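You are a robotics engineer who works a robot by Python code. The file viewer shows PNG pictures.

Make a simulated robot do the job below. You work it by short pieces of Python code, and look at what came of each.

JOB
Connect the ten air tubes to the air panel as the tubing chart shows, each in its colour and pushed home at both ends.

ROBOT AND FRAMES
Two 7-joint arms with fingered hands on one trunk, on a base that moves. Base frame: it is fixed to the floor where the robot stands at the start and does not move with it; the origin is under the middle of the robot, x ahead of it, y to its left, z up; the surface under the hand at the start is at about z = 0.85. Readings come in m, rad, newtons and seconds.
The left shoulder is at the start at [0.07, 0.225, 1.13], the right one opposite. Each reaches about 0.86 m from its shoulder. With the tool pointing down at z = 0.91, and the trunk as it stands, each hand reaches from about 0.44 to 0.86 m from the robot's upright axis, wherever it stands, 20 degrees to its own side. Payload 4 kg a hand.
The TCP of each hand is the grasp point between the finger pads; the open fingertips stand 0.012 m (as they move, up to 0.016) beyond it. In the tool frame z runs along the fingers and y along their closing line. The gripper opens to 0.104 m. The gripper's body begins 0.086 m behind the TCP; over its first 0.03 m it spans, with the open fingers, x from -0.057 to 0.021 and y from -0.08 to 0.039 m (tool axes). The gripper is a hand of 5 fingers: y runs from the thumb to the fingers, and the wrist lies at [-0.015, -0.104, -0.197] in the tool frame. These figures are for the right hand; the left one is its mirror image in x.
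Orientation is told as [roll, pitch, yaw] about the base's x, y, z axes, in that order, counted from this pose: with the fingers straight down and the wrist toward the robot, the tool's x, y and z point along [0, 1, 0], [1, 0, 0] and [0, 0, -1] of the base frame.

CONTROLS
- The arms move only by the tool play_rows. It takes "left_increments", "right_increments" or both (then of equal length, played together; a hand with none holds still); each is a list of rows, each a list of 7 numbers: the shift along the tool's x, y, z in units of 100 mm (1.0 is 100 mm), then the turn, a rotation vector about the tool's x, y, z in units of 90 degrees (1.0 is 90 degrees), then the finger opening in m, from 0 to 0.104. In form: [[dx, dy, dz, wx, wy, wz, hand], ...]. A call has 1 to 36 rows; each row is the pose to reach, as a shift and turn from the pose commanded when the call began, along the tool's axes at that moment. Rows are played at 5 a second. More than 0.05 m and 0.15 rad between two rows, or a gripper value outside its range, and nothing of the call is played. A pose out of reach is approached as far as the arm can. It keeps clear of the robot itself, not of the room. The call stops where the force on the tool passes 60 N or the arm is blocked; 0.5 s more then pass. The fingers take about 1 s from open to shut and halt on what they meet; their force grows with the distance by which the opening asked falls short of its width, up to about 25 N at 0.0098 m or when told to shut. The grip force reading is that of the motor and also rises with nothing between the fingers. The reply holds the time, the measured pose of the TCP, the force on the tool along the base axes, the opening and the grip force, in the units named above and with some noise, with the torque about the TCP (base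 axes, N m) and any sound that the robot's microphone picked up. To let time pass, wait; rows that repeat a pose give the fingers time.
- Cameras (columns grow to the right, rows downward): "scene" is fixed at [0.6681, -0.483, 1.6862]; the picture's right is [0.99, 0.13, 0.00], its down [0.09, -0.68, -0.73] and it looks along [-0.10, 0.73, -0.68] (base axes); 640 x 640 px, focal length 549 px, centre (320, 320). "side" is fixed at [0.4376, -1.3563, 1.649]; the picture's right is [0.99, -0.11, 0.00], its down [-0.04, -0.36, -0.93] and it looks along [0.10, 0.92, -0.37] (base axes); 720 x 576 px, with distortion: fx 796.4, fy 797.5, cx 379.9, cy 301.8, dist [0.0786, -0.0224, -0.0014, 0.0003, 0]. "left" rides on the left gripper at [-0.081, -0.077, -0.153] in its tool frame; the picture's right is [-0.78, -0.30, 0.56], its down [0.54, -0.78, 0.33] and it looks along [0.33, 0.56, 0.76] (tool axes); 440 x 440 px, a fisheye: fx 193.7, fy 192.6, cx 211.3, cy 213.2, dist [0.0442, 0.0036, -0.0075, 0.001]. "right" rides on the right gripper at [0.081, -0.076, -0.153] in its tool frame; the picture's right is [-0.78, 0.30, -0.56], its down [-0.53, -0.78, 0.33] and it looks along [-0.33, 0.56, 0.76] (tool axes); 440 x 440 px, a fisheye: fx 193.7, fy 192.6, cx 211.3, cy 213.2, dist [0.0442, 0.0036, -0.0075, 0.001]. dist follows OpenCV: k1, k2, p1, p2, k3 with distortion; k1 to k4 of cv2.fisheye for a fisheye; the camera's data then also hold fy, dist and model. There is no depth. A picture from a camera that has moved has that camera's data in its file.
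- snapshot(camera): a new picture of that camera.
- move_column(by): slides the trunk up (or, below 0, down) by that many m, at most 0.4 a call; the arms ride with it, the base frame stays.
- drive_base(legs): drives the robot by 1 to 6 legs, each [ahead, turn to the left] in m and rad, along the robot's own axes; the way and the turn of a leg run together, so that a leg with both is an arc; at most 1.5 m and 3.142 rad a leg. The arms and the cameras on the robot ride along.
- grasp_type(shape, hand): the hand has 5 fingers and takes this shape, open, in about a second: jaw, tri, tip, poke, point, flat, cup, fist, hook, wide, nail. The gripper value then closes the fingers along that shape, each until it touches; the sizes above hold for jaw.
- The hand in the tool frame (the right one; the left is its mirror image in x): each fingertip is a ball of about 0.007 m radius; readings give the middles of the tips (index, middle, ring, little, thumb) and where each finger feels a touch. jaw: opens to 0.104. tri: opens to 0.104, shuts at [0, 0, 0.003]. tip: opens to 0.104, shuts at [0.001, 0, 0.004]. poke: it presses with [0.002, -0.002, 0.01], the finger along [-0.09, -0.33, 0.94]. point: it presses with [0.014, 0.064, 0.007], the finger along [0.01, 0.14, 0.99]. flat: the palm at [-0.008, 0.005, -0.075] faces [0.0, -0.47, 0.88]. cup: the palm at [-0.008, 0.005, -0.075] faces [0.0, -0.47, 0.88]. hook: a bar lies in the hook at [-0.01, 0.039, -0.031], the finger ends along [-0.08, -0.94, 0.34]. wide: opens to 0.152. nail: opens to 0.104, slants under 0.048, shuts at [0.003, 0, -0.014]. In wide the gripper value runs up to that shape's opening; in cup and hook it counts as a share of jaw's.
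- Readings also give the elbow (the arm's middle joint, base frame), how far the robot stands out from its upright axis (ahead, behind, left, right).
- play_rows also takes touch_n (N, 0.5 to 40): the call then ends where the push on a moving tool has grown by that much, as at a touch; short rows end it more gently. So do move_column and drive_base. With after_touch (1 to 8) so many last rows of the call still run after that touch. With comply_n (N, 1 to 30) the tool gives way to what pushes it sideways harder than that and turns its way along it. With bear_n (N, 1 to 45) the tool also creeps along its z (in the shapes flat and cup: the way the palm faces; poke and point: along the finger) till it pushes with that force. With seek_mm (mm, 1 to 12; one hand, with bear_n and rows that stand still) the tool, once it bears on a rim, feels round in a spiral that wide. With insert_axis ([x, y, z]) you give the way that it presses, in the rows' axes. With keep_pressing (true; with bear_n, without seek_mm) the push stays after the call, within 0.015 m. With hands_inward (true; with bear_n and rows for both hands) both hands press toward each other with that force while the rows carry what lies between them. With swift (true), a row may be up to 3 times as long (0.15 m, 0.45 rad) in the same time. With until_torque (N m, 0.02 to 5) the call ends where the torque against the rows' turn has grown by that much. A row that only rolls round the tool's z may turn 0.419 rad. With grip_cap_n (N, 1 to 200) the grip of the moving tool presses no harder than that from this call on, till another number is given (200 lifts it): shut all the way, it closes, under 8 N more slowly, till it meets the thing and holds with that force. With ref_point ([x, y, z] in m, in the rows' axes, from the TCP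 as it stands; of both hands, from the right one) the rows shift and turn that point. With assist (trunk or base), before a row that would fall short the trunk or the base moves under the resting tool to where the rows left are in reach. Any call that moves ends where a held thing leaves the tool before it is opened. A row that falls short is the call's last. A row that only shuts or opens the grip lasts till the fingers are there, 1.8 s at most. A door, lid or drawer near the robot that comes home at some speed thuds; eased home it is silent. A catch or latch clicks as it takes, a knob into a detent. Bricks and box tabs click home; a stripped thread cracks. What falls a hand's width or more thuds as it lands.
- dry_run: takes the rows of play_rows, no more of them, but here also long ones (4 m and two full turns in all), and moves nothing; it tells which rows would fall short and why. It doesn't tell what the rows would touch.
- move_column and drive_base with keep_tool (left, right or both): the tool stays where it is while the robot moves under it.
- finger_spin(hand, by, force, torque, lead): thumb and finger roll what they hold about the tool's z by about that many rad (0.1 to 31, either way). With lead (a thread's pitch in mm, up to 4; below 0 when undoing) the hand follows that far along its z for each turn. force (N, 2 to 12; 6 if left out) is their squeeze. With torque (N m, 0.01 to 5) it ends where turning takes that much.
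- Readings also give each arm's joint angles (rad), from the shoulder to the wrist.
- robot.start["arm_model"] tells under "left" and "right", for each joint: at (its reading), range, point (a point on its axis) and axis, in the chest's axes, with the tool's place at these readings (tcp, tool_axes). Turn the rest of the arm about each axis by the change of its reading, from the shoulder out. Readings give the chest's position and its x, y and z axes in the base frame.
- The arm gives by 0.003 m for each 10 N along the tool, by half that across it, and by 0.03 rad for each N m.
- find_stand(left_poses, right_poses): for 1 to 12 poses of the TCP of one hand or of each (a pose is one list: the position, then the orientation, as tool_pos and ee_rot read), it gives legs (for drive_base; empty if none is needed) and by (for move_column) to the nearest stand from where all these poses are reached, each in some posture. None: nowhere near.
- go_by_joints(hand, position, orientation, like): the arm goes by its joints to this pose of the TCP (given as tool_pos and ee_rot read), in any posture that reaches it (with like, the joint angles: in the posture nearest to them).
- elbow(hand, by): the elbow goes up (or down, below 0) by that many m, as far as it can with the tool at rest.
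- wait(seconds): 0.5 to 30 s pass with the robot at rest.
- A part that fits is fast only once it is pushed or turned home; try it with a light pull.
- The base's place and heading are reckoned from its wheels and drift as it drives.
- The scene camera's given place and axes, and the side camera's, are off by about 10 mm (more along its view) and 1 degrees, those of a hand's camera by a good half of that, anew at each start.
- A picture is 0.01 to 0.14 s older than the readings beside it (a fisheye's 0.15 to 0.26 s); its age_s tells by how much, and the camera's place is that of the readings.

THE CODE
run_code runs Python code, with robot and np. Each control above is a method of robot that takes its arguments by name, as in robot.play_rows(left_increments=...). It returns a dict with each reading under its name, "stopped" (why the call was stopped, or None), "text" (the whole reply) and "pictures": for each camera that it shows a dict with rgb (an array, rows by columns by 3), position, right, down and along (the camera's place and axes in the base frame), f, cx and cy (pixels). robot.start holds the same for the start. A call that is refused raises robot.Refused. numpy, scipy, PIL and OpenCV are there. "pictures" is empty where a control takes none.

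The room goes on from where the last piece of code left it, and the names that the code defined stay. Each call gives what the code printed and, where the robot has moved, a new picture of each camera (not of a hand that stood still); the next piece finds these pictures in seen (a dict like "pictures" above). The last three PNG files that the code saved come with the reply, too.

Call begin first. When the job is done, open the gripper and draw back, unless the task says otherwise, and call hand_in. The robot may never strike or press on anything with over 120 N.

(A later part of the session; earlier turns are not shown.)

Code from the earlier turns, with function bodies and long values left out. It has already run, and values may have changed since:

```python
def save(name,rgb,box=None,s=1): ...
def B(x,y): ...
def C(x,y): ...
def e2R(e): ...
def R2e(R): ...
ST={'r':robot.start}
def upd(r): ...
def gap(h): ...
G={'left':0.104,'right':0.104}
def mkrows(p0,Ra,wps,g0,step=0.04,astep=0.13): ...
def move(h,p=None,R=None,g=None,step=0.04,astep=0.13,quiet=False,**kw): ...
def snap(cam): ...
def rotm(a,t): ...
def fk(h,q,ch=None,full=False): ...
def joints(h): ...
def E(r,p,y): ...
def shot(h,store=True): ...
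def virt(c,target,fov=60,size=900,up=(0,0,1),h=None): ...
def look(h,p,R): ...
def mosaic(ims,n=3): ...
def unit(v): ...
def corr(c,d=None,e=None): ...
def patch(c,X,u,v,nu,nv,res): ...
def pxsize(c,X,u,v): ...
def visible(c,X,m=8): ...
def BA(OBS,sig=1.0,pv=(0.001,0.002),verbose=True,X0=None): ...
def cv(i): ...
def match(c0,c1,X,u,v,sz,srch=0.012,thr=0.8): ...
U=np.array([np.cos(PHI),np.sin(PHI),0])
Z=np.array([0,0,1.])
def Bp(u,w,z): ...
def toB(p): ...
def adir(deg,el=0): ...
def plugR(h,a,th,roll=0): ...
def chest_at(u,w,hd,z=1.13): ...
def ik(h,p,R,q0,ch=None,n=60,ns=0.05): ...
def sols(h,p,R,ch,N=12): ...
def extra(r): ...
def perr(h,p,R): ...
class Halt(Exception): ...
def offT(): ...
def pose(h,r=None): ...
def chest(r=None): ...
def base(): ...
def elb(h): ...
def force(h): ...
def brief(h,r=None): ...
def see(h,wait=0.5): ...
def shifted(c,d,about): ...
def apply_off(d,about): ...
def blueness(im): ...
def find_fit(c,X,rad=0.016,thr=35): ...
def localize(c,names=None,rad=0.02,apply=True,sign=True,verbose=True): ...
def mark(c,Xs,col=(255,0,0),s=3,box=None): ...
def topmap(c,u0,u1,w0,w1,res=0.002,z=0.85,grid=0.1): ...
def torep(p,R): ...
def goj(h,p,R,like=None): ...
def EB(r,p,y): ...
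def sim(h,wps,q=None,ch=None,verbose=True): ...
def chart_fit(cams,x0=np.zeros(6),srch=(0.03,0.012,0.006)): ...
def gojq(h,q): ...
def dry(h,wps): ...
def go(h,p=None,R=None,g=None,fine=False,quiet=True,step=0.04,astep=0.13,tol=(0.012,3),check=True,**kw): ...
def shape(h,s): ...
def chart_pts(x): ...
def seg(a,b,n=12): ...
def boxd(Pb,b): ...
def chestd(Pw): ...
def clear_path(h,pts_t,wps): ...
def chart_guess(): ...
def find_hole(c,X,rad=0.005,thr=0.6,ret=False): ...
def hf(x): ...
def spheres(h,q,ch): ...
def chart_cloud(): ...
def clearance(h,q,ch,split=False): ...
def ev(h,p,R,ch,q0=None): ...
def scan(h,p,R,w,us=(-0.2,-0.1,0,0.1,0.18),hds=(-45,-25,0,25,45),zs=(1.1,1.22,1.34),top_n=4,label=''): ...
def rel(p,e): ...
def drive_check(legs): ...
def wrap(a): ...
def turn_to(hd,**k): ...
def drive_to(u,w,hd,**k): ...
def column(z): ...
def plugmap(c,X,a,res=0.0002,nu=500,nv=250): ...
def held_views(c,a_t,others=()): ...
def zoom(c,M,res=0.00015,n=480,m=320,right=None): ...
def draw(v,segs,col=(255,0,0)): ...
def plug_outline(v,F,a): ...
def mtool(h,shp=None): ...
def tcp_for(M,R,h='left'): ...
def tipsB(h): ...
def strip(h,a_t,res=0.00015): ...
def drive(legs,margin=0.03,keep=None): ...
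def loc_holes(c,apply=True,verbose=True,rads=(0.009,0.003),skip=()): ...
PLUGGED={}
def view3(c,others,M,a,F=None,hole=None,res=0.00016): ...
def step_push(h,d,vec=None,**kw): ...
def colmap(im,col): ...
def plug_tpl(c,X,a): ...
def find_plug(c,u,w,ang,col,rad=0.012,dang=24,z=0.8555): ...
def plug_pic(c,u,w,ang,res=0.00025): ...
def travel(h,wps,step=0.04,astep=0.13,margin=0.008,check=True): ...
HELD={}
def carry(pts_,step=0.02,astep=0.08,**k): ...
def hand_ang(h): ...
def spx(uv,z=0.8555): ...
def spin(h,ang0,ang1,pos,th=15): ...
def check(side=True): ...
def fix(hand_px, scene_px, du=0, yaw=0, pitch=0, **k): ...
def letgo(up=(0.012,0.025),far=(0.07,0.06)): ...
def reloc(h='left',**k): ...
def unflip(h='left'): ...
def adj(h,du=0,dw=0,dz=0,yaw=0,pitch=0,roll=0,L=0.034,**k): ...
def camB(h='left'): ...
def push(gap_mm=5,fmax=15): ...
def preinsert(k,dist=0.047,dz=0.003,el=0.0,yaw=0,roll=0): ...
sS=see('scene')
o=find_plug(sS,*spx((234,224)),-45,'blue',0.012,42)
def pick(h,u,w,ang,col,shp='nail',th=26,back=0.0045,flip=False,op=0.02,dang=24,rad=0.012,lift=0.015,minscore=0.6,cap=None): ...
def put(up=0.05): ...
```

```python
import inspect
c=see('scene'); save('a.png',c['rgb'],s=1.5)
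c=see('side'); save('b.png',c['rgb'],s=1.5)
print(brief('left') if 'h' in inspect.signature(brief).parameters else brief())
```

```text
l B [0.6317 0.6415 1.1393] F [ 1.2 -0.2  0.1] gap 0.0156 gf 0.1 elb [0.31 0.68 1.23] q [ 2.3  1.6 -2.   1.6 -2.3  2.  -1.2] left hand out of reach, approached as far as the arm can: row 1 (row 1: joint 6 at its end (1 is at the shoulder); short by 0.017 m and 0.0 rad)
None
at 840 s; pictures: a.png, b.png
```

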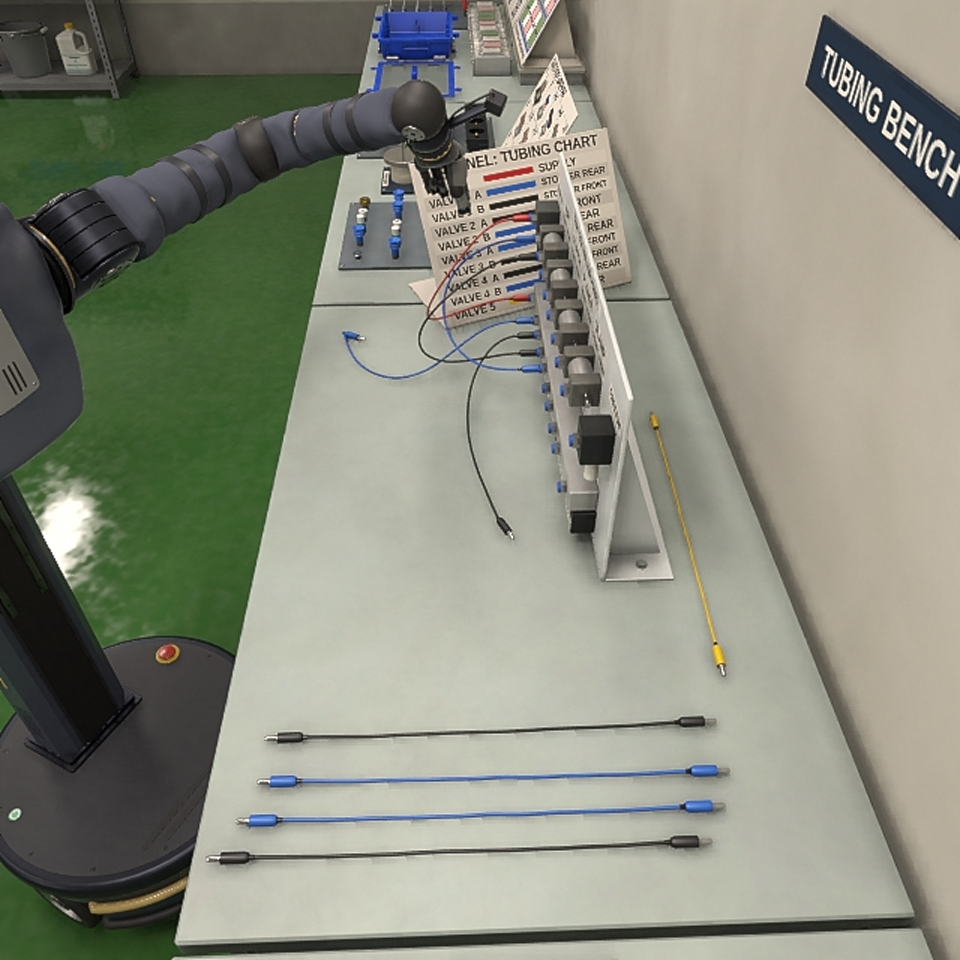

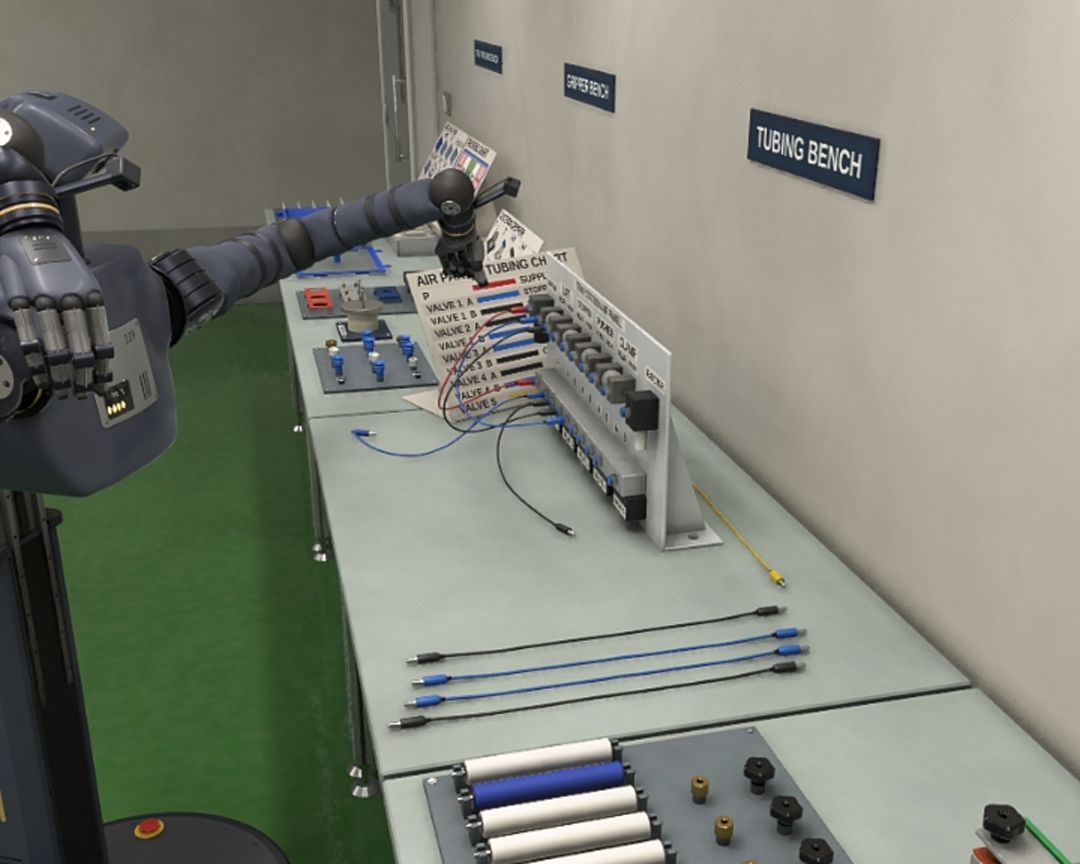

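```python
print(o, hand_ang('left') if True else '', toB(pose('left')[0]))
p,R=pose('left'); print(np.round(R,2))
```

```text
(0.4118559909703012, 0.728114228030331, -27.0, 0.9334344863891602) 1.3659333650469137 [0.6317 0.6415 1.1393]
[[-0.95 -0.17  0.27]
 [-0.17  0.99  0.04]
 [-0.27 -0.01 -0.96]]
at 840 s; pictures: none, as the robot has not moved
```

```python
wps=[(Bp(0.60,0.645,1.135),plugR('left',adir(0),30)),(Bp(0.47,0.66,1.10),plugR('left',adir(-10),28)),(Bp(0.41,0.70,0.99),plugR('left',adir(-27),15))]
print(dry('left',wps)); sim('left',wps)
G['left']=0.016
travel('left',wps); brief('left')
c=see('left'); save('a.png',c['rgb'],s=2)
print(find_plug(c,o[0],o[1],o[2],'blue',0.02,30))
```

```text
every row is in reach
[0.6  0.64 1.14] err 0.000 margin 0.17 q [ 1.7  1.8 -1.4  2.  -2.3  1.8 -0.9] elb [0.25 0.72 1.21] wr [0.49 0.54 1.3 ]
[0.47 0.66 1.1 ] err 0.000 margin 0.14 q [ 1.2  2.4 -1.2  2.4 -2.1  1.3 -0.9] elb [0.07 0.72 1.3 ] wr [0.35 0.58 1.27]
[0.41 0.7  0.99] err 0.000 margin 0.06 q [ 1.1  2.5 -1.6  2.3 -2.3  0.9 -1.2] elb [0.04 0.7  1.32] wr [0.3  0.64 1.18]
l B [0.4104 0.7011 0.9869] F [-1.  -0.   0.2] gap 0.0156 gf 0.0 elb [0.   0.71 1.19] q [ 1.7  2.6 -1.7  2.3 -2.3  1.2 -1.5]
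(0.4129591477499086, 0.7320414465268762, -27.0, 0.9498783946037292)
at 843 s; pictures: scene, left, side, a.png
```

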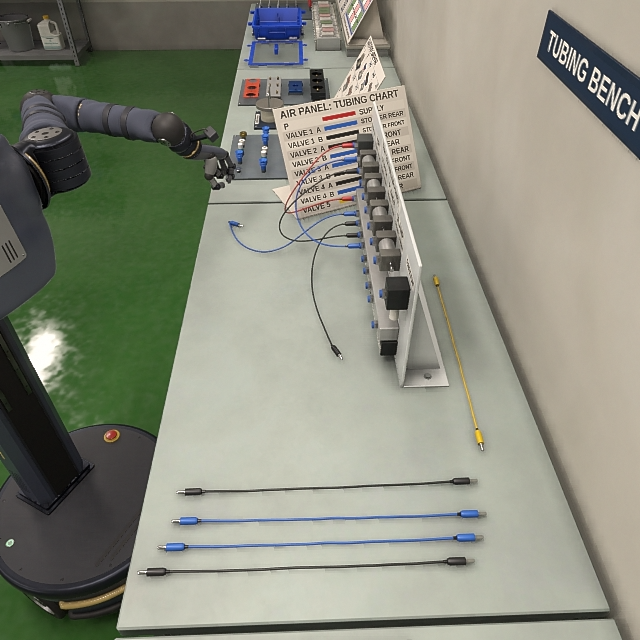

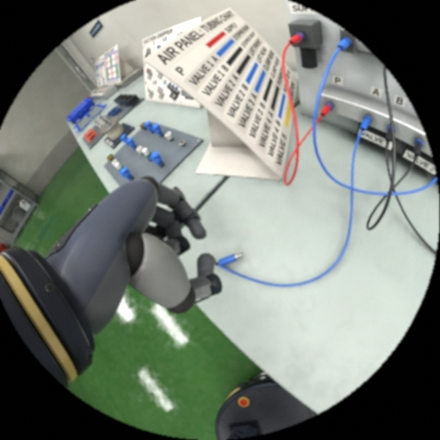

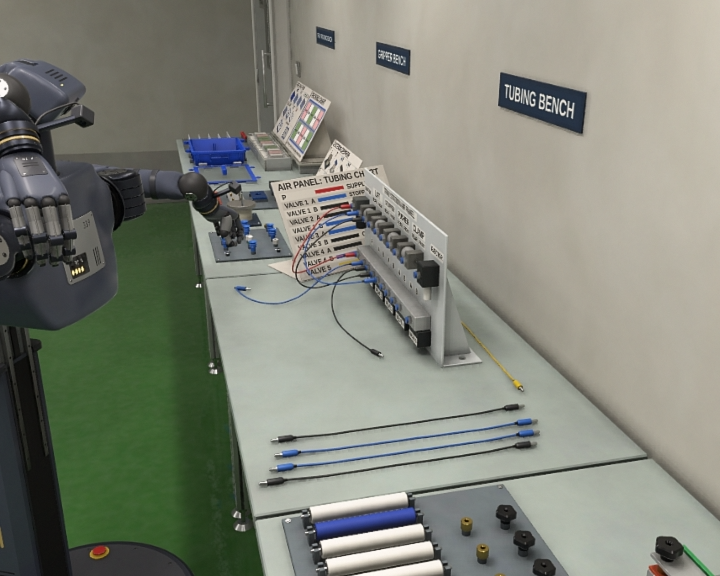

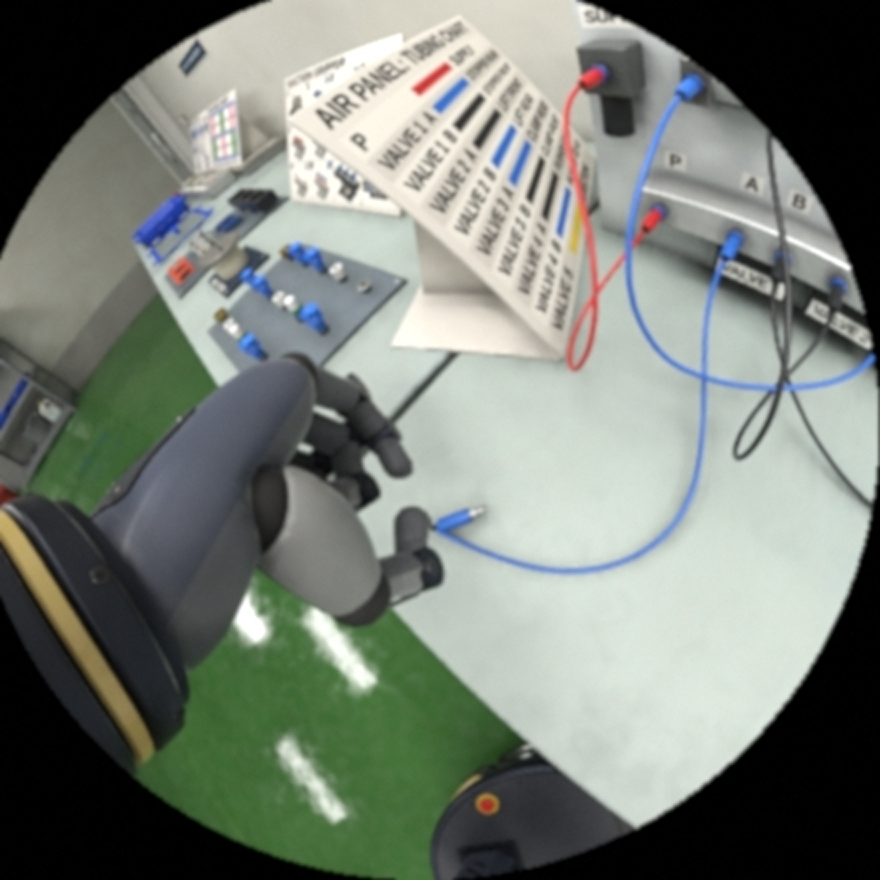

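```python
print(robot.start['arm_model']['left'].keys() if isinstance(robot.start['arm_model']['left'],dict) else '')
am=robot.start['arm_model']['left']
try: print([np.round(j['range'],2).tolist() for j in am['joints']])
except Exception as e: print(am)
for ang in (-27,20,60,90):
    R=plugR('left',adir(ang),8); print(ang,dry('left',[(tcp_for(Bp(0.413,0.732,0.86),R),R)]))
shape('left','tip')
pick('left',0.413,0.732,-27,'blue',shp='tip',th=8,back=-0.003,op=0.018,lift=0.008)
```

```text
dict_keys(['at', 'range', 'point', 'axis', 'slides', 'tcp', 'tool_axes'])
{'at': [-0.01484, 1.57411, 0.96587, 1.86611, 1.66504, -1.86157, 0.31102], 'range': [[-1.15192, 2.96706], [-0.40143, 2.56563], [-2.56563, 2.56563], [0.03491, 2.51327], [-2.86234, 2.86234], [-2.00713, 2.00713], [-3.00197, 3.00197]], 'point': [[0.0698, 0.1548, 0.0001], [0.0698, 0.2248, 0.0001], [0.0698, 0.3238, 0.0005], [0.0815, 0.5547, 0.0175], [0.14, 0.5447, 0.0995], [0.2571, 0.4828, 0.2635], [0.2902, 0.4828, 0.2196]], 'axis': [[0.0, -1.0, -0.0002], [0.9999, 0.0, -0.0146], [0.0, -1.0, -0.0035], [0.8142, 0.002, -0.5806], [-0.5555, 0.2937, -0.7779], [-0.2448, -0.9518, -0.1845], [-0.602, 0.0, 0.7985]], 'slides': [False, False, False, False, False, False, False], 'tcp': [0.3615, 0.4678, 0.0663], 'tool_axes': [[0.0005, 1.0, 0.0003], [1.0, -0.0005, 0.0002], [0.0002, 0.0003, -1.0]]}
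-27 every row is in reach
20 every row is in reach
60 every row is in reach
90 every row is in reach
plug at [0.4119 0.7325] -27.0 score 0.92
tips z [0.8612 0.8632] []
l B [0.4131 0.7312 0.8703] F [0.4 0.1 0. ] gap 0.0004 gf 3.0 elb [0.08 0.73 1.24] q [ 1.4  2.3 -2.1  2.1 -2.6  0.9 -1.2] stopped in row 3 (left hand): the held thing left the tool; the commanded pose is now the measured one
l B [0.4131 0.7312 0.8703] F [0.4 0.1 0. ] gap 0.0004 gf 3.0 elb [0.08 0.73 1.24] q [ 1.4  2.3 -2.1  2.1 -2.6  0.9 -1.2] stopped in row 3 (left hand): the held thing left the tool; the commanded pose is now the measured one
Traceback (most recent call last):
  File "code100", line 8, in <module>
    pick('left',0.413,0.732,-27,'blue',shp='tip',th=8,back=-0.003,op=0.018,lift=0.008)
    ~~~~^^^^^^^^^^^^^^^^^^^^^^^^^^^^^^^^^^^^^^^^^^^^^^^^^^^^^^^^^^^^^^^^^^^^^^^^^^^^^^
  File "code96", line 24, in pick
    p,R1=pose(h); go(h,p+Z*lift,step=0.004); c=see(h,0.5 if shp=='nail' else 0)
                  ~~^^^^^^^^^^^^^^^^^^^^^^^
  File "code26", line 17, in go
    brief(h); raise Halt('%s off by %.4f m %.1f deg; %s'%(h,e[0],e[1],r['stopped']))
              ^^^^^^^^^^^^^^^^^^^^^^^^^^^^^^^^^^^^^^^^^^^^^^^^^^^^^^^^^^^^^^^^^^^^^^
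Halt: left off by 0.0024 m 0.2 deg; stopped in row 3 (left hand): the held thing left the tool; the commanded pose is now the measured one
at 859 s; pictures: scene, left, side
```

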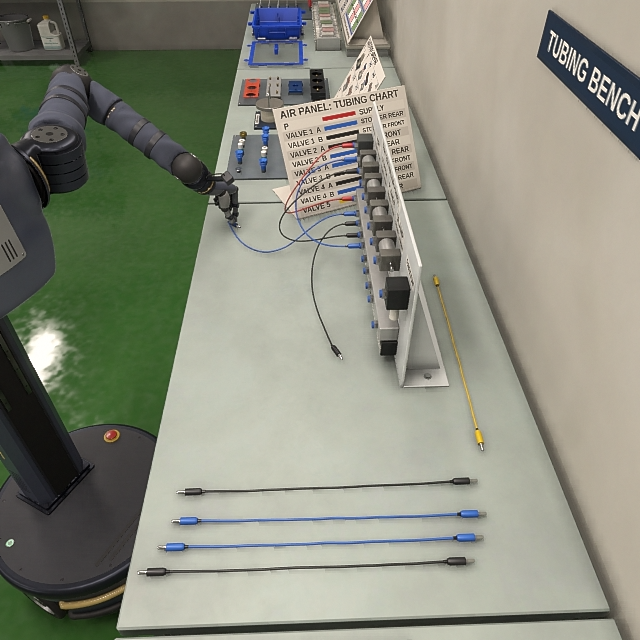

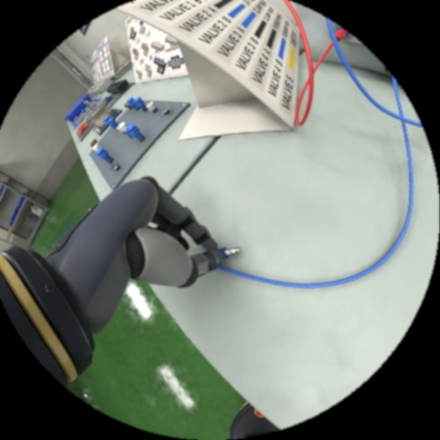

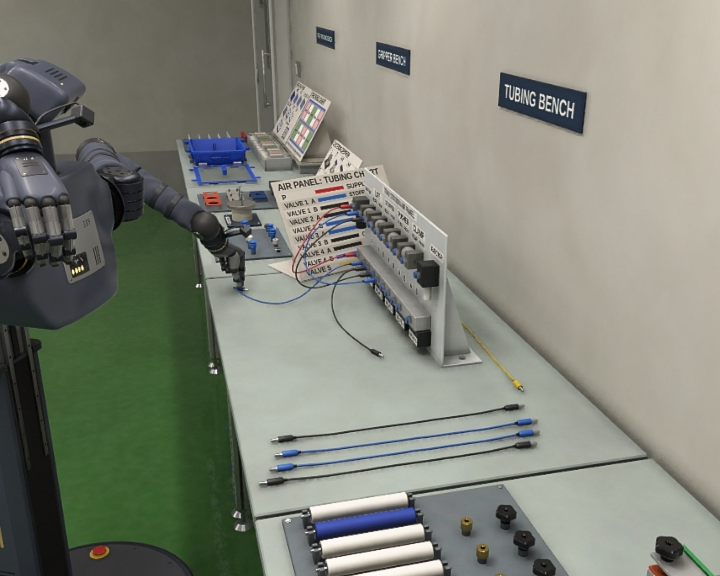

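```python
h='left'; go(h,g=0.018); p,R=pose(h); go(h,p+Z*0.025)
c=see(h); u,w,ang,sc=find_plug(c,0.412,0.7325,-27,'blue',0.015,30); print(u,w,ang,sc)
piv=np.array([u,w])-0.014*np.array([np.cos(np.radians(ang)),np.sin(np.radians(ang))])
def arcpose(a,r,z,ha=None):
    R=plugR(h,adir(a if ha is None else ha),8); X=Bp(piv[0]+r*np.cos(np.radians(a)),piv[1]+r*np.sin(np.radians(a)),z); return tcp_for(X,R,h),R
go(h,*arcpose(ang,0.026,0.875)); go(h,*arcpose(ang,0.026,0.8575),step=0.004,touch_n=3.0,tol=(0.02,5)) if False else None
p,R=arcpose(ang,0.026,0.853)
r=upd(robot.play_rows(left_increments=mkrows(*pose(h),[(p,R,0.018)],0.018,0.0012),touch_n=3.0)); print(r['stopped'],tipsB(h),force(h))
Mz=toB(pose(h)[0]+pose(h)[1]@mtool(h))[2]; print(Mz)
c=see(h); save('a.png',plug_pic(c,u,w,ang))
```

```text
0.41308927807003004 0.7308226588641092 -56.0 0.8051468729972839
stopped in row 15 (left hand): the force on the tool changed by as much as was asked; the commanded pose now lies on the row's line, as far along as the tool got [[0.4333 0.7293 0.8588]
 [0.4069 0.7124 0.8603]] [-1.4705  0.9421  2.8   ]
0.8598327558730553
at 866 s; pictures: scene, left, side, a.png
```

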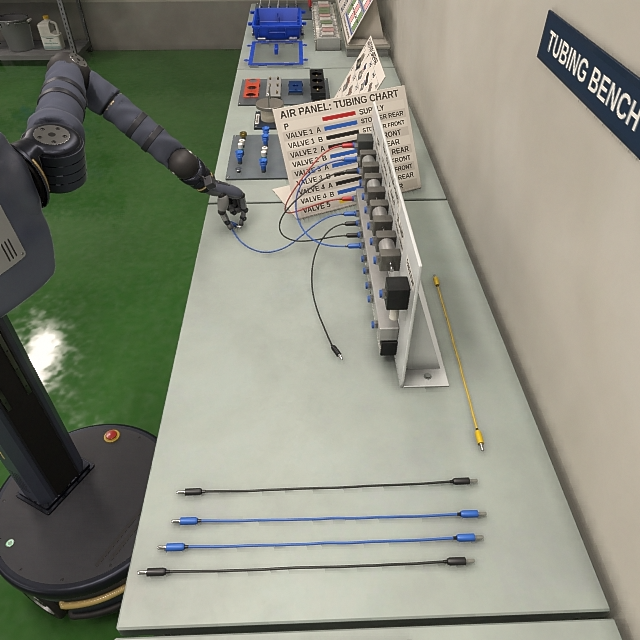

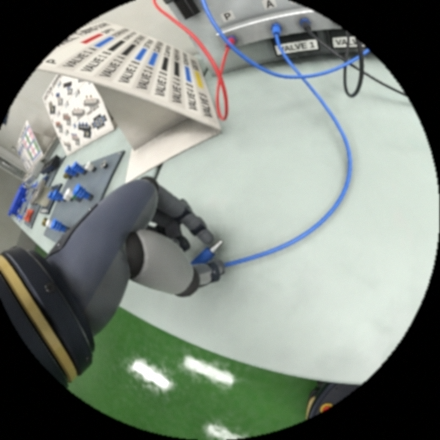

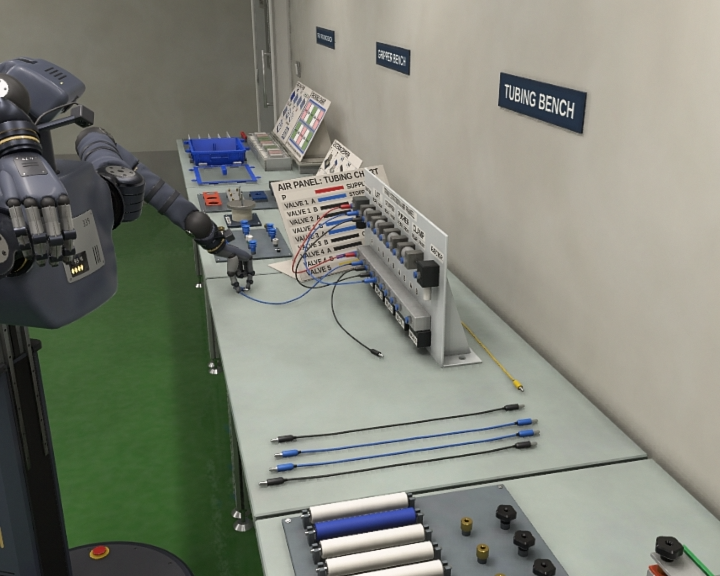

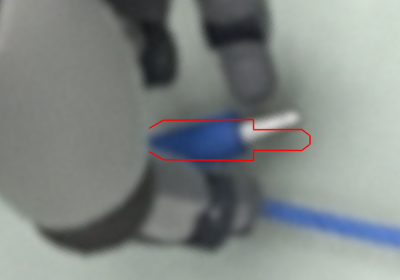

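```python
p,R=pose(h); go(h,p+Z*0.03,step=0.01)
R=plugR(h,adir(-27),15); X=Bp(0.413,0.732,0.8555); go(h,tcp_for(X+Z*0.045-adir(-27)*0.035,R,h),R)
c=see(h); u,w,ang,sc=find_plug(c,0.413,0.732,-35,'blue',0.012,20); print(u,w,ang,sc); save('a.png',plug_pic(c,u,w,ang),s=2)
```

```text
0.4083565604792594 0.7304905400246366 -35.0 0.912894606590271
at 870 s; pictures: scene, left, side, a.png
```

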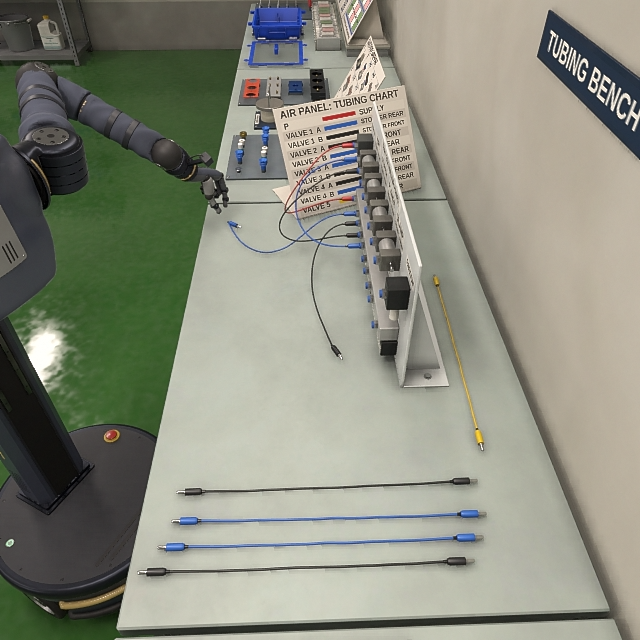

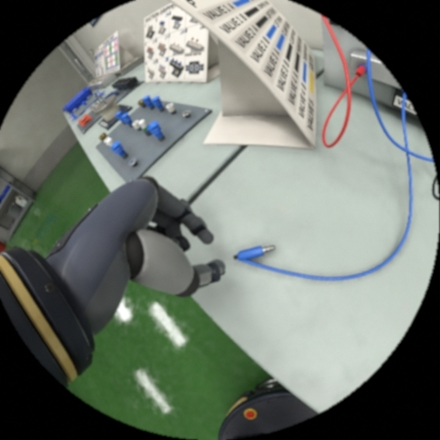

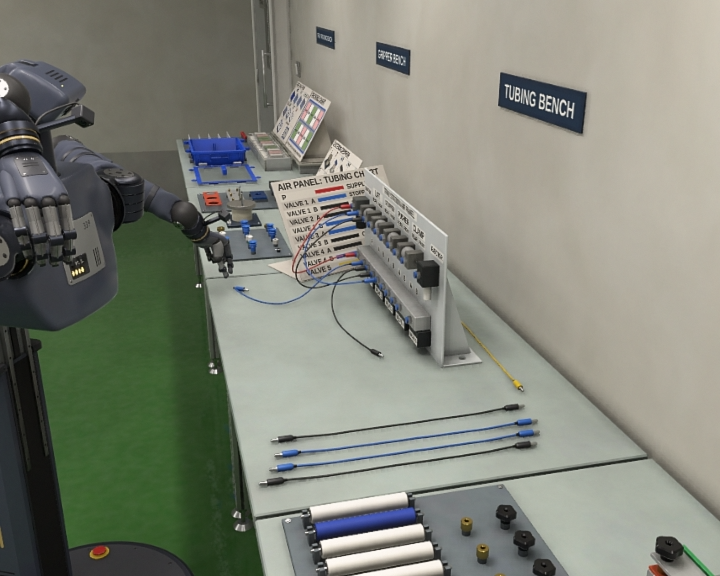

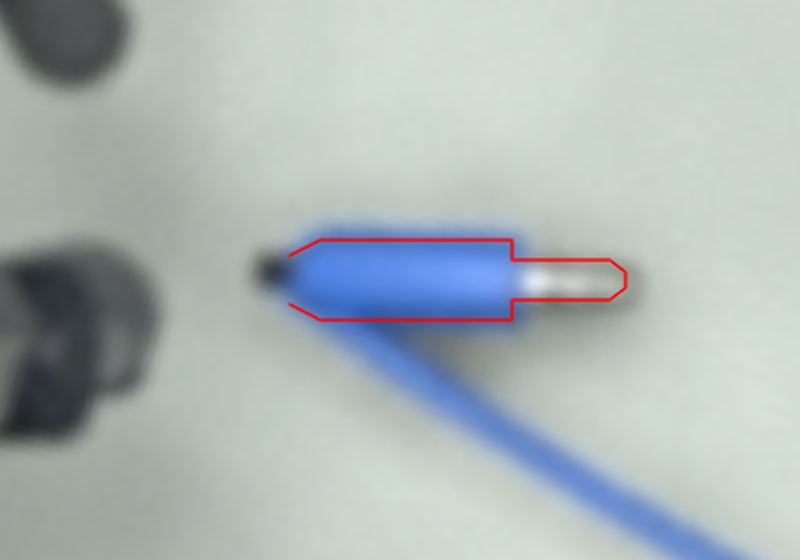

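```python
piv=np.array([u,w])-0.016*np.array([np.cos(np.radians(ang)),np.sin(np.radians(ang))])
a0=ang+5
go(h,*arcpose(a0,0.031,0.875),fine=True)
p,R=arcpose(a0,0.031,0.853)
r=upd(robot.play_rows(left_increments=mkrows(*pose(h),[(p,R,0.018)],0.018,0.0012),touch_n=3.0)); print(r['stopped'],tipsB(h),force(h))
Mz=toB(pose(h)[0]+pose(h)[1]@mtool(h))[2]; print(Mz)
c=see(h); p1=plug_pic(c,u,w,ang)
wps=[(*arcpose(a,0.028,Mz+0.0012),0.018) for a in np.arange(a0+5,41,10)]
r=upd(robot.play_rows(left_increments=mkrows(*pose(h),wps,0.018,0.01,0.1))); print(r['stopped'],force(h))
c=see(h); save('a.png',np.hstack([p1,plug_pic(c,u,w,ang)]))
```

```text
stopped in row 13 (left hand): the force on the tool changed by as much as was asked; the commanded pose now lies on the row's line, as far along as the tool got [[0.4308 0.7395 0.86  ]
 [0.415  0.7107 0.8615]] [-0.9202 -0.0565  1.1   ]
0.8610341553183671
None [-0.5817  0.8011 -0.3   ]
at 880 s; pictures: scene, left, side, a.png
```

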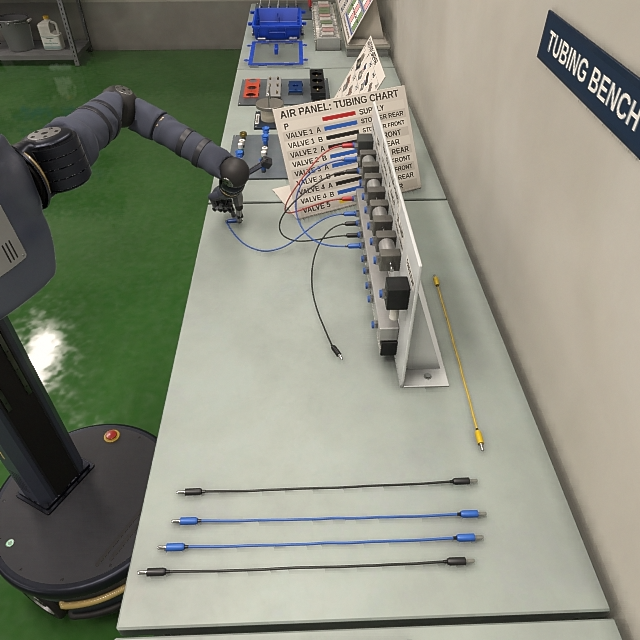

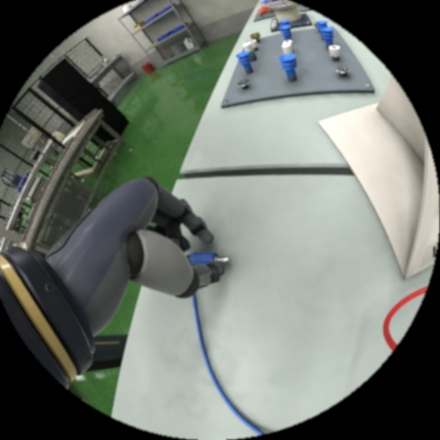

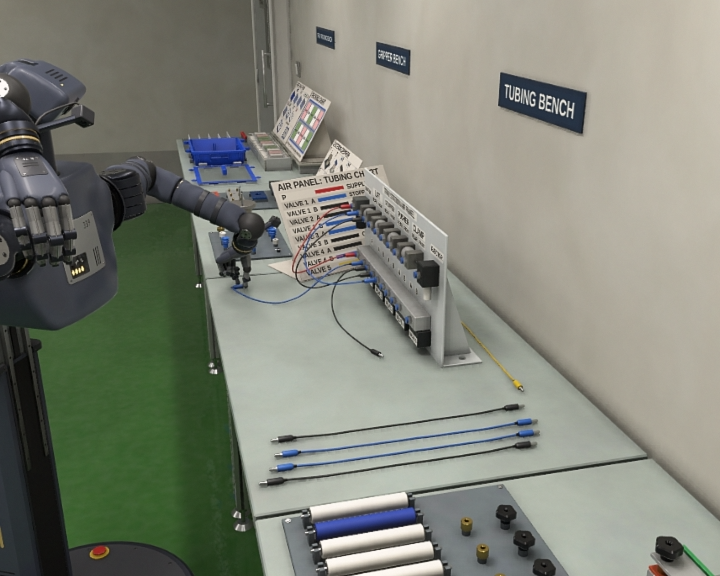

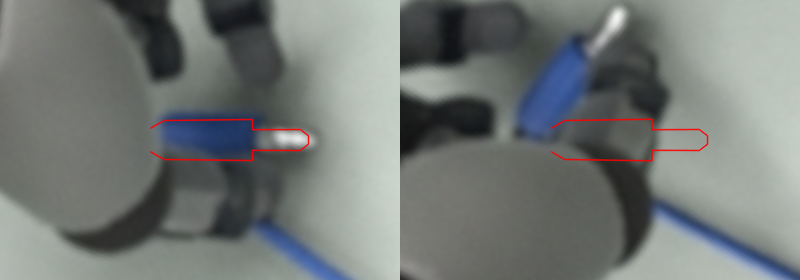

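```python
piv=piv+np.array([-0.001,0.004])
wps=[(*arcpose(a,0.026,Mz+0.0012),0.018) for a in np.arange(45,86,10)]
r=upd(robot.play_rows(left_increments=mkrows(*pose(h),wps,0.018,0.01,0.1))); print(r['stopped'],force(h))
p,R=pose(h); go(h,p+Z*0.04,step=0.01)
R=plugR(h,adir(60),15); X=Bp(0.403,0.758,0.8555); go(h,tcp_for(X+Z*0.06-adir(60)*0.035,R,h),R)
c=see(h); o=find_plug(c,0.403,0.758,60,'blue',0.02,30); print(o); save('a.png',plug_pic(c,*o[:3]),s=2)
```

```text
None [ 0.0047 -0.6083 -0.7   ]
(0.3932389766152209, 0.7556889569319736, 44.0, 0.956969141960144)
at 886 s; pictures: scene, left, side, a.png
```

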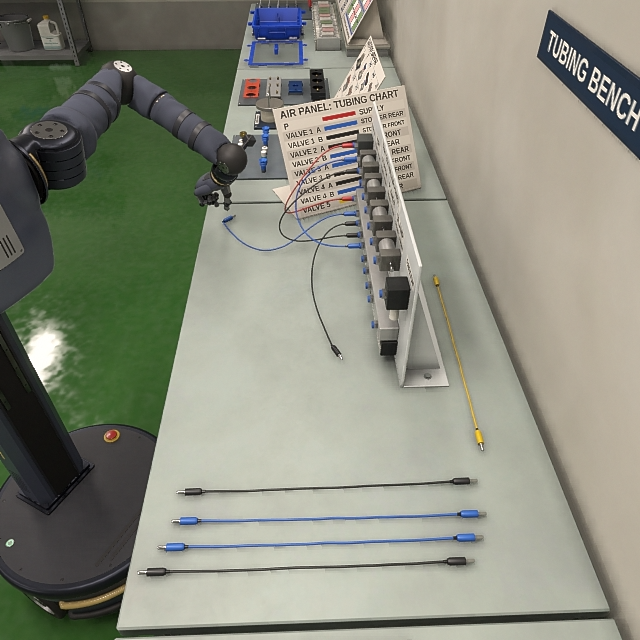

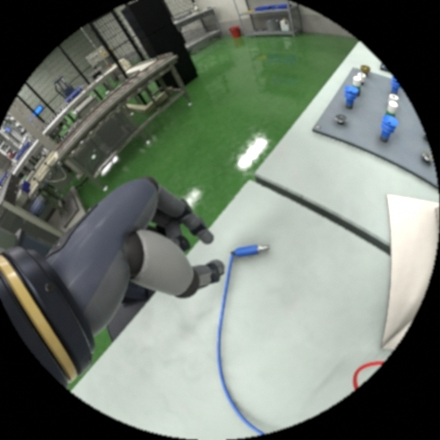

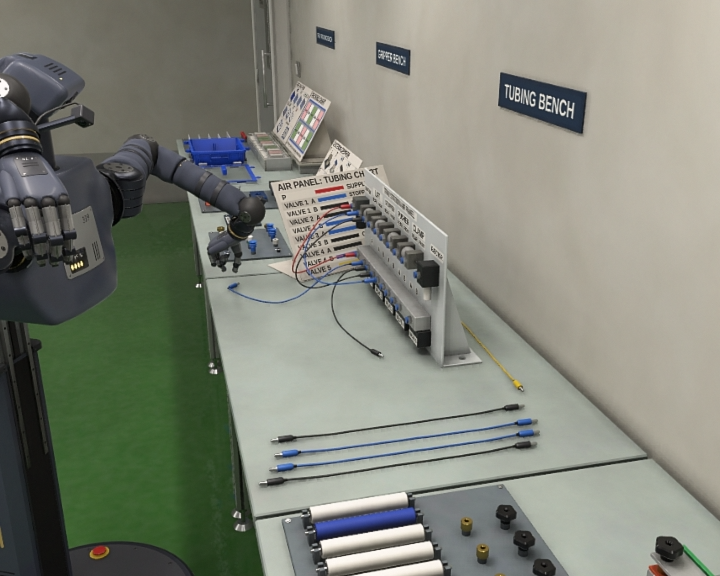

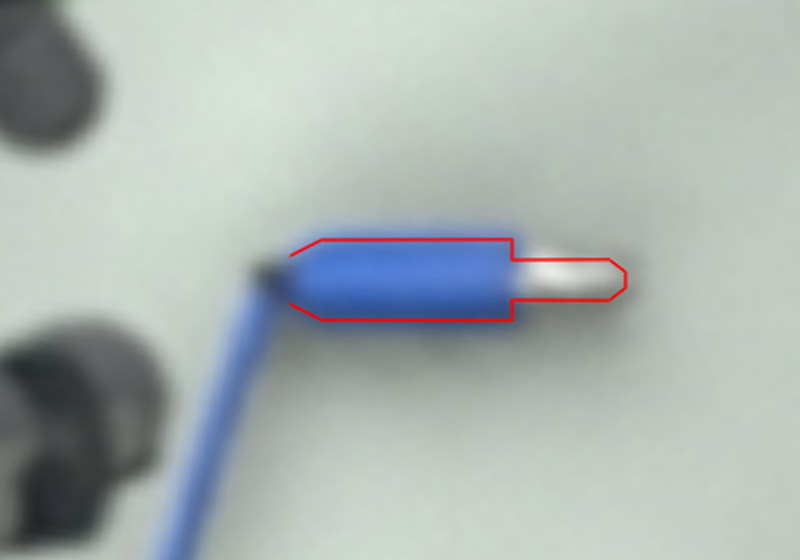

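```python
pick('left',o[0],o[1],o[2],'blue',th=18,back=0.0035)
```

```text
plug at [0.393  0.7554] 44.0 score 0.95
tips z [0.8566 0.8576] ['left_touch: [-, -, -, -, [0.0012, -0.02, -0.0074]]']
gap 0.0084 0.0069 gf 3.2
at 901 s; pictures: scene, left, side, pk.png
```

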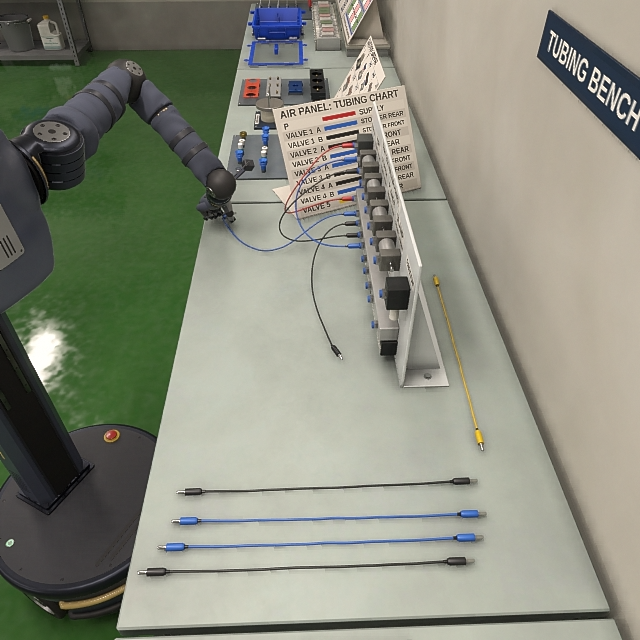

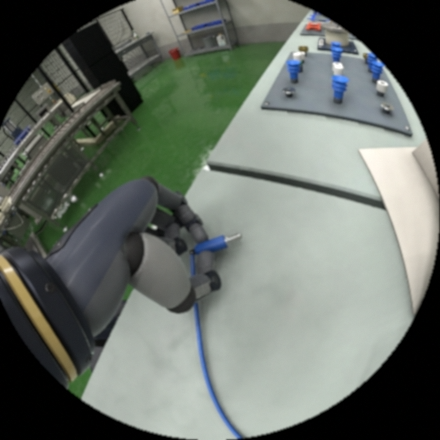

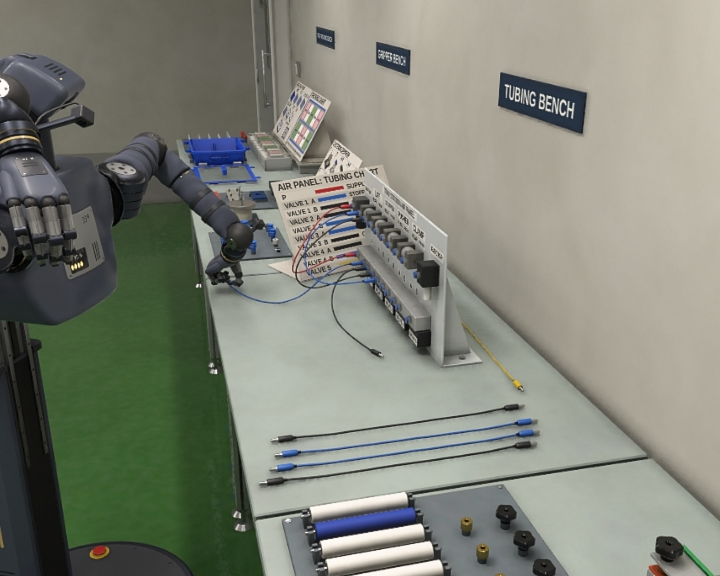

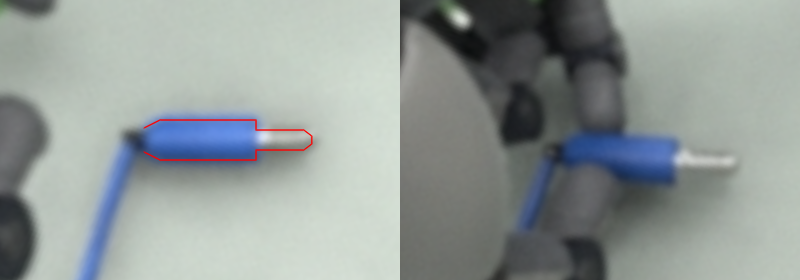

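```python
carry([(0.41,0.70,0.90,30),(0.44,0.61,0.96,5),(0.50,0.575,1.06,0),(0.60,0.575,1.08,0)])
brief('left')
preinsert('SR',dz=0.002,el=-2)
```

```text
l B [0.6006 0.5765 1.0676] F [ 1.1 -0.4 -0.6] gap 0.0068 gf 3.4 elb [0.3  0.69 1.23] q [ 1.4  1.6 -1.3  1.9 -2.2  1.9 -0.8] left_touch: [[-0.0027, 0.0037, -0.0131], -, -, -, [-0.0033, -0.0069, -0.0156]]
loc_holes: only 0
l B [0.6928 0.5784 1.0459] F [0.1 0.1 0. ] gap 0.0062 gf 3.1 elb [0.37 0.65 1.22] q [ 1.4  1.4 -1.3  1.5 -2.3  1.8 -0.9] left_touch: [[-0.0041, 0.0037, -0.0127], -, -, -, [-0.0034, -0.0066, -0.013]]
down(w,z) per view [[-0.89, -0.46], [-0.48, -0.88], [-0.29, -0.96]]
cam [0.729 0.501 1.215]
at 912 s; pictures: scene, left, side, a.png
```

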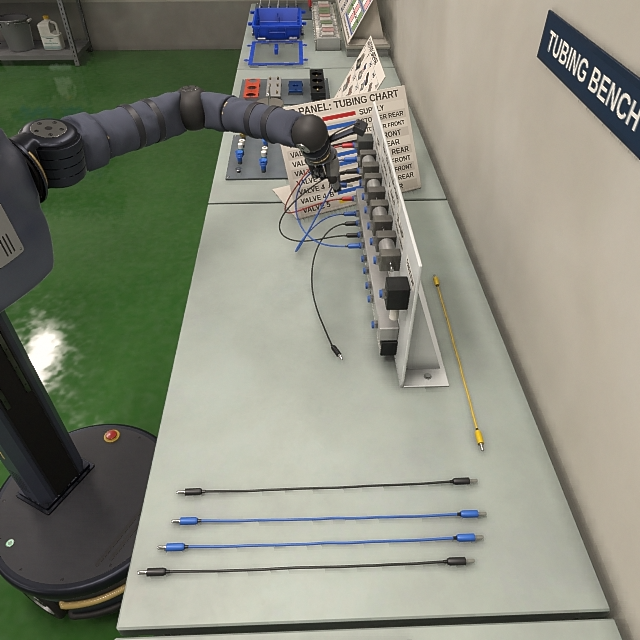

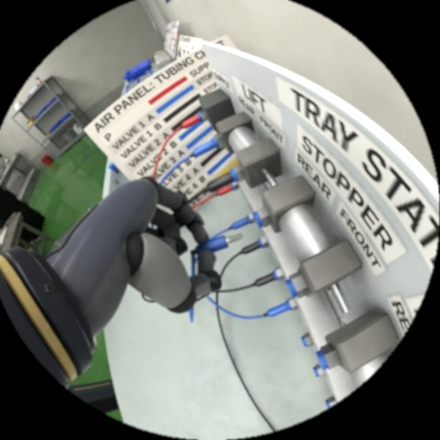

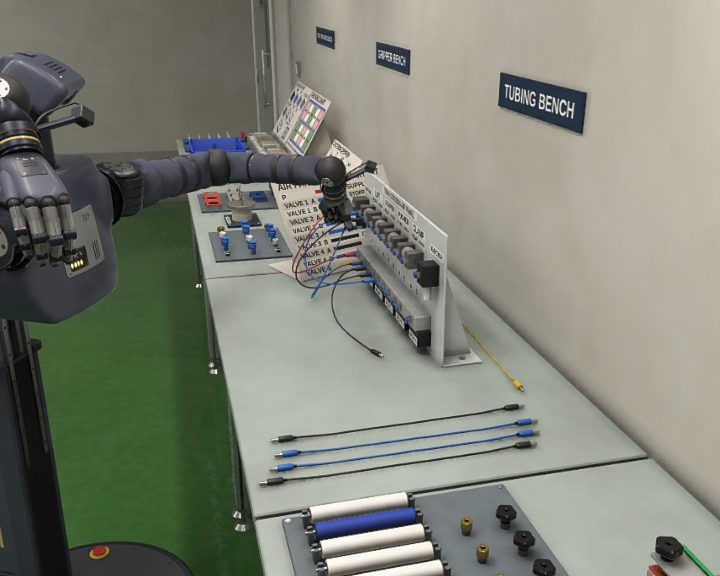

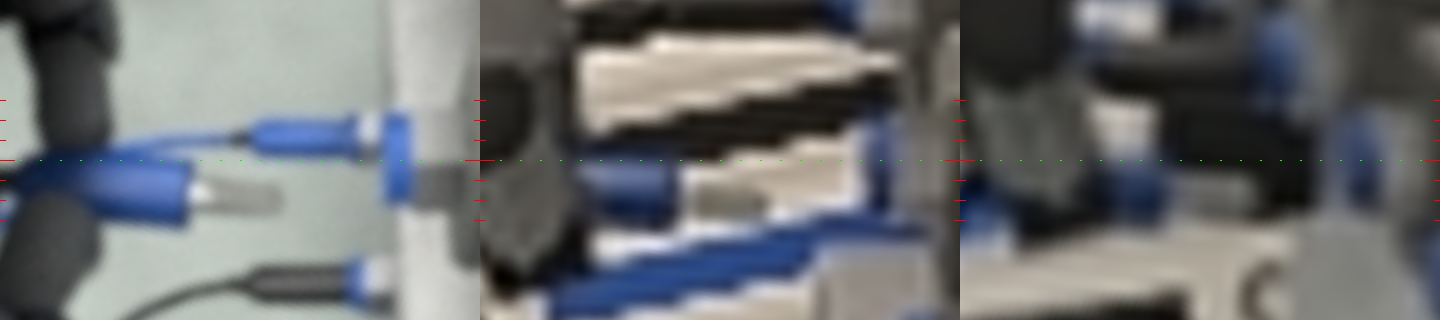

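```python
fix(41,38,du=9,yaw=1.5,pitch=4); check()
```

```text
fix dw,dz mm [5.3 4. ]
l B [0.7032 0.583  1.047 ] F [ 0.1  0.1 -0.1] gap 0.0062 gf 3.1 elb [0.36 0.64 1.22] q [ 1.4  1.4 -1.3  1.5 -2.3  1.8 -0.9] left_touch: [[-0.0039, 0.0042, -0.0129], -, -, -, [-0.0034, -0.0069, -0.0135]]
down(w,z) per view [[-0.91, -0.42], [-0.48, -0.88], [-0.29, -0.96]]
at 913 s; pictures: scene, left, side, a.png
```

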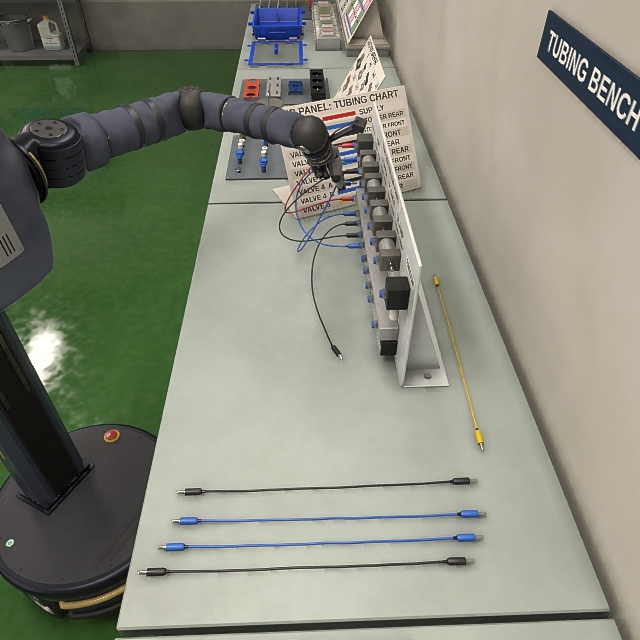

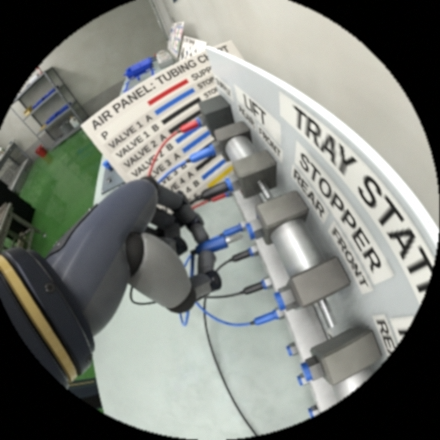

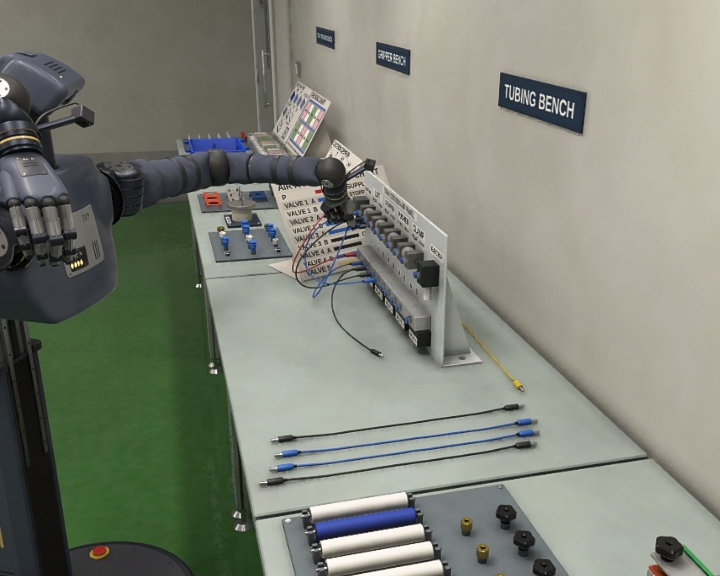

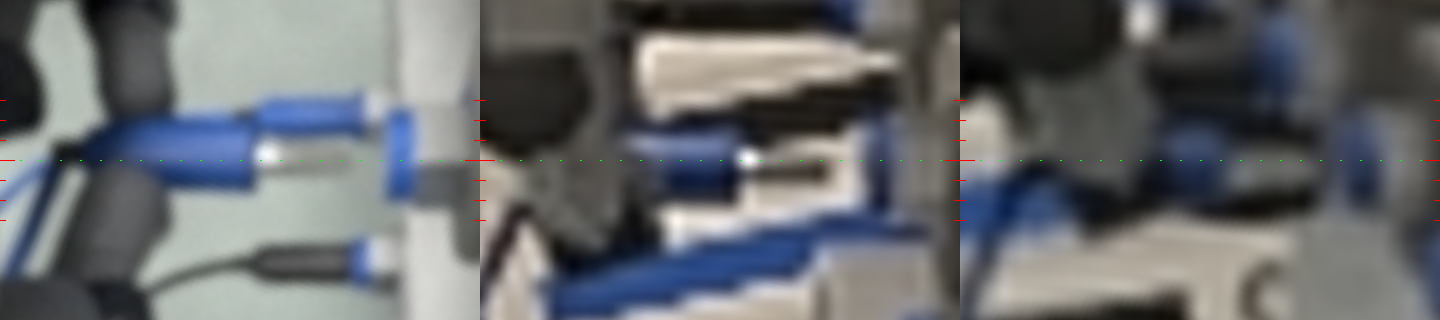

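```python
push(6); letgo(far=(0.07,0.07)); print(PLUGGED); brief('left')
```

```text
3:-0/-0/0 6:0/-0/0 8:3/-0/-0 10:6/1/0
l B [0.7107 0.585  1.0485] F [-5.8  0.6  0. ] gap 0.0048 gf 9.9 elb [0.37 0.64 1.22] q [ 1.4  1.4 -1.3  1.5 -2.3  1.7 -0.9] left_touch: [[-0.0046, 0.0041, -0.012], -, -, -, [-0.0018, -0.007, -0.0123]]
down(w,z) per view [[-0.91, -0.42], [-0.48, -0.88], [-0.29, -0.96]]
Traceback (most recent call last):
  File "code108", line 1, in <module>
    push(6); letgo(far=(0.07,0.07)); print(PLUGGED); brief('left')
    ~~~~^^^
  File "code89", line 11, in push
    if (d<=gap_mm+5 and -F[0]>3.8) or (d<=gap_mm+7 and -F[0]>5.5): print(*log); check(); raise Halt('blocked at the mouth')
                                                                                         ^^^^^^^^^^^^^^^^^^^^^^^^^^^^^^^^^^
Halt: blocked at the mouth
at 917 s; pictures: scene, left, side, a.png
```

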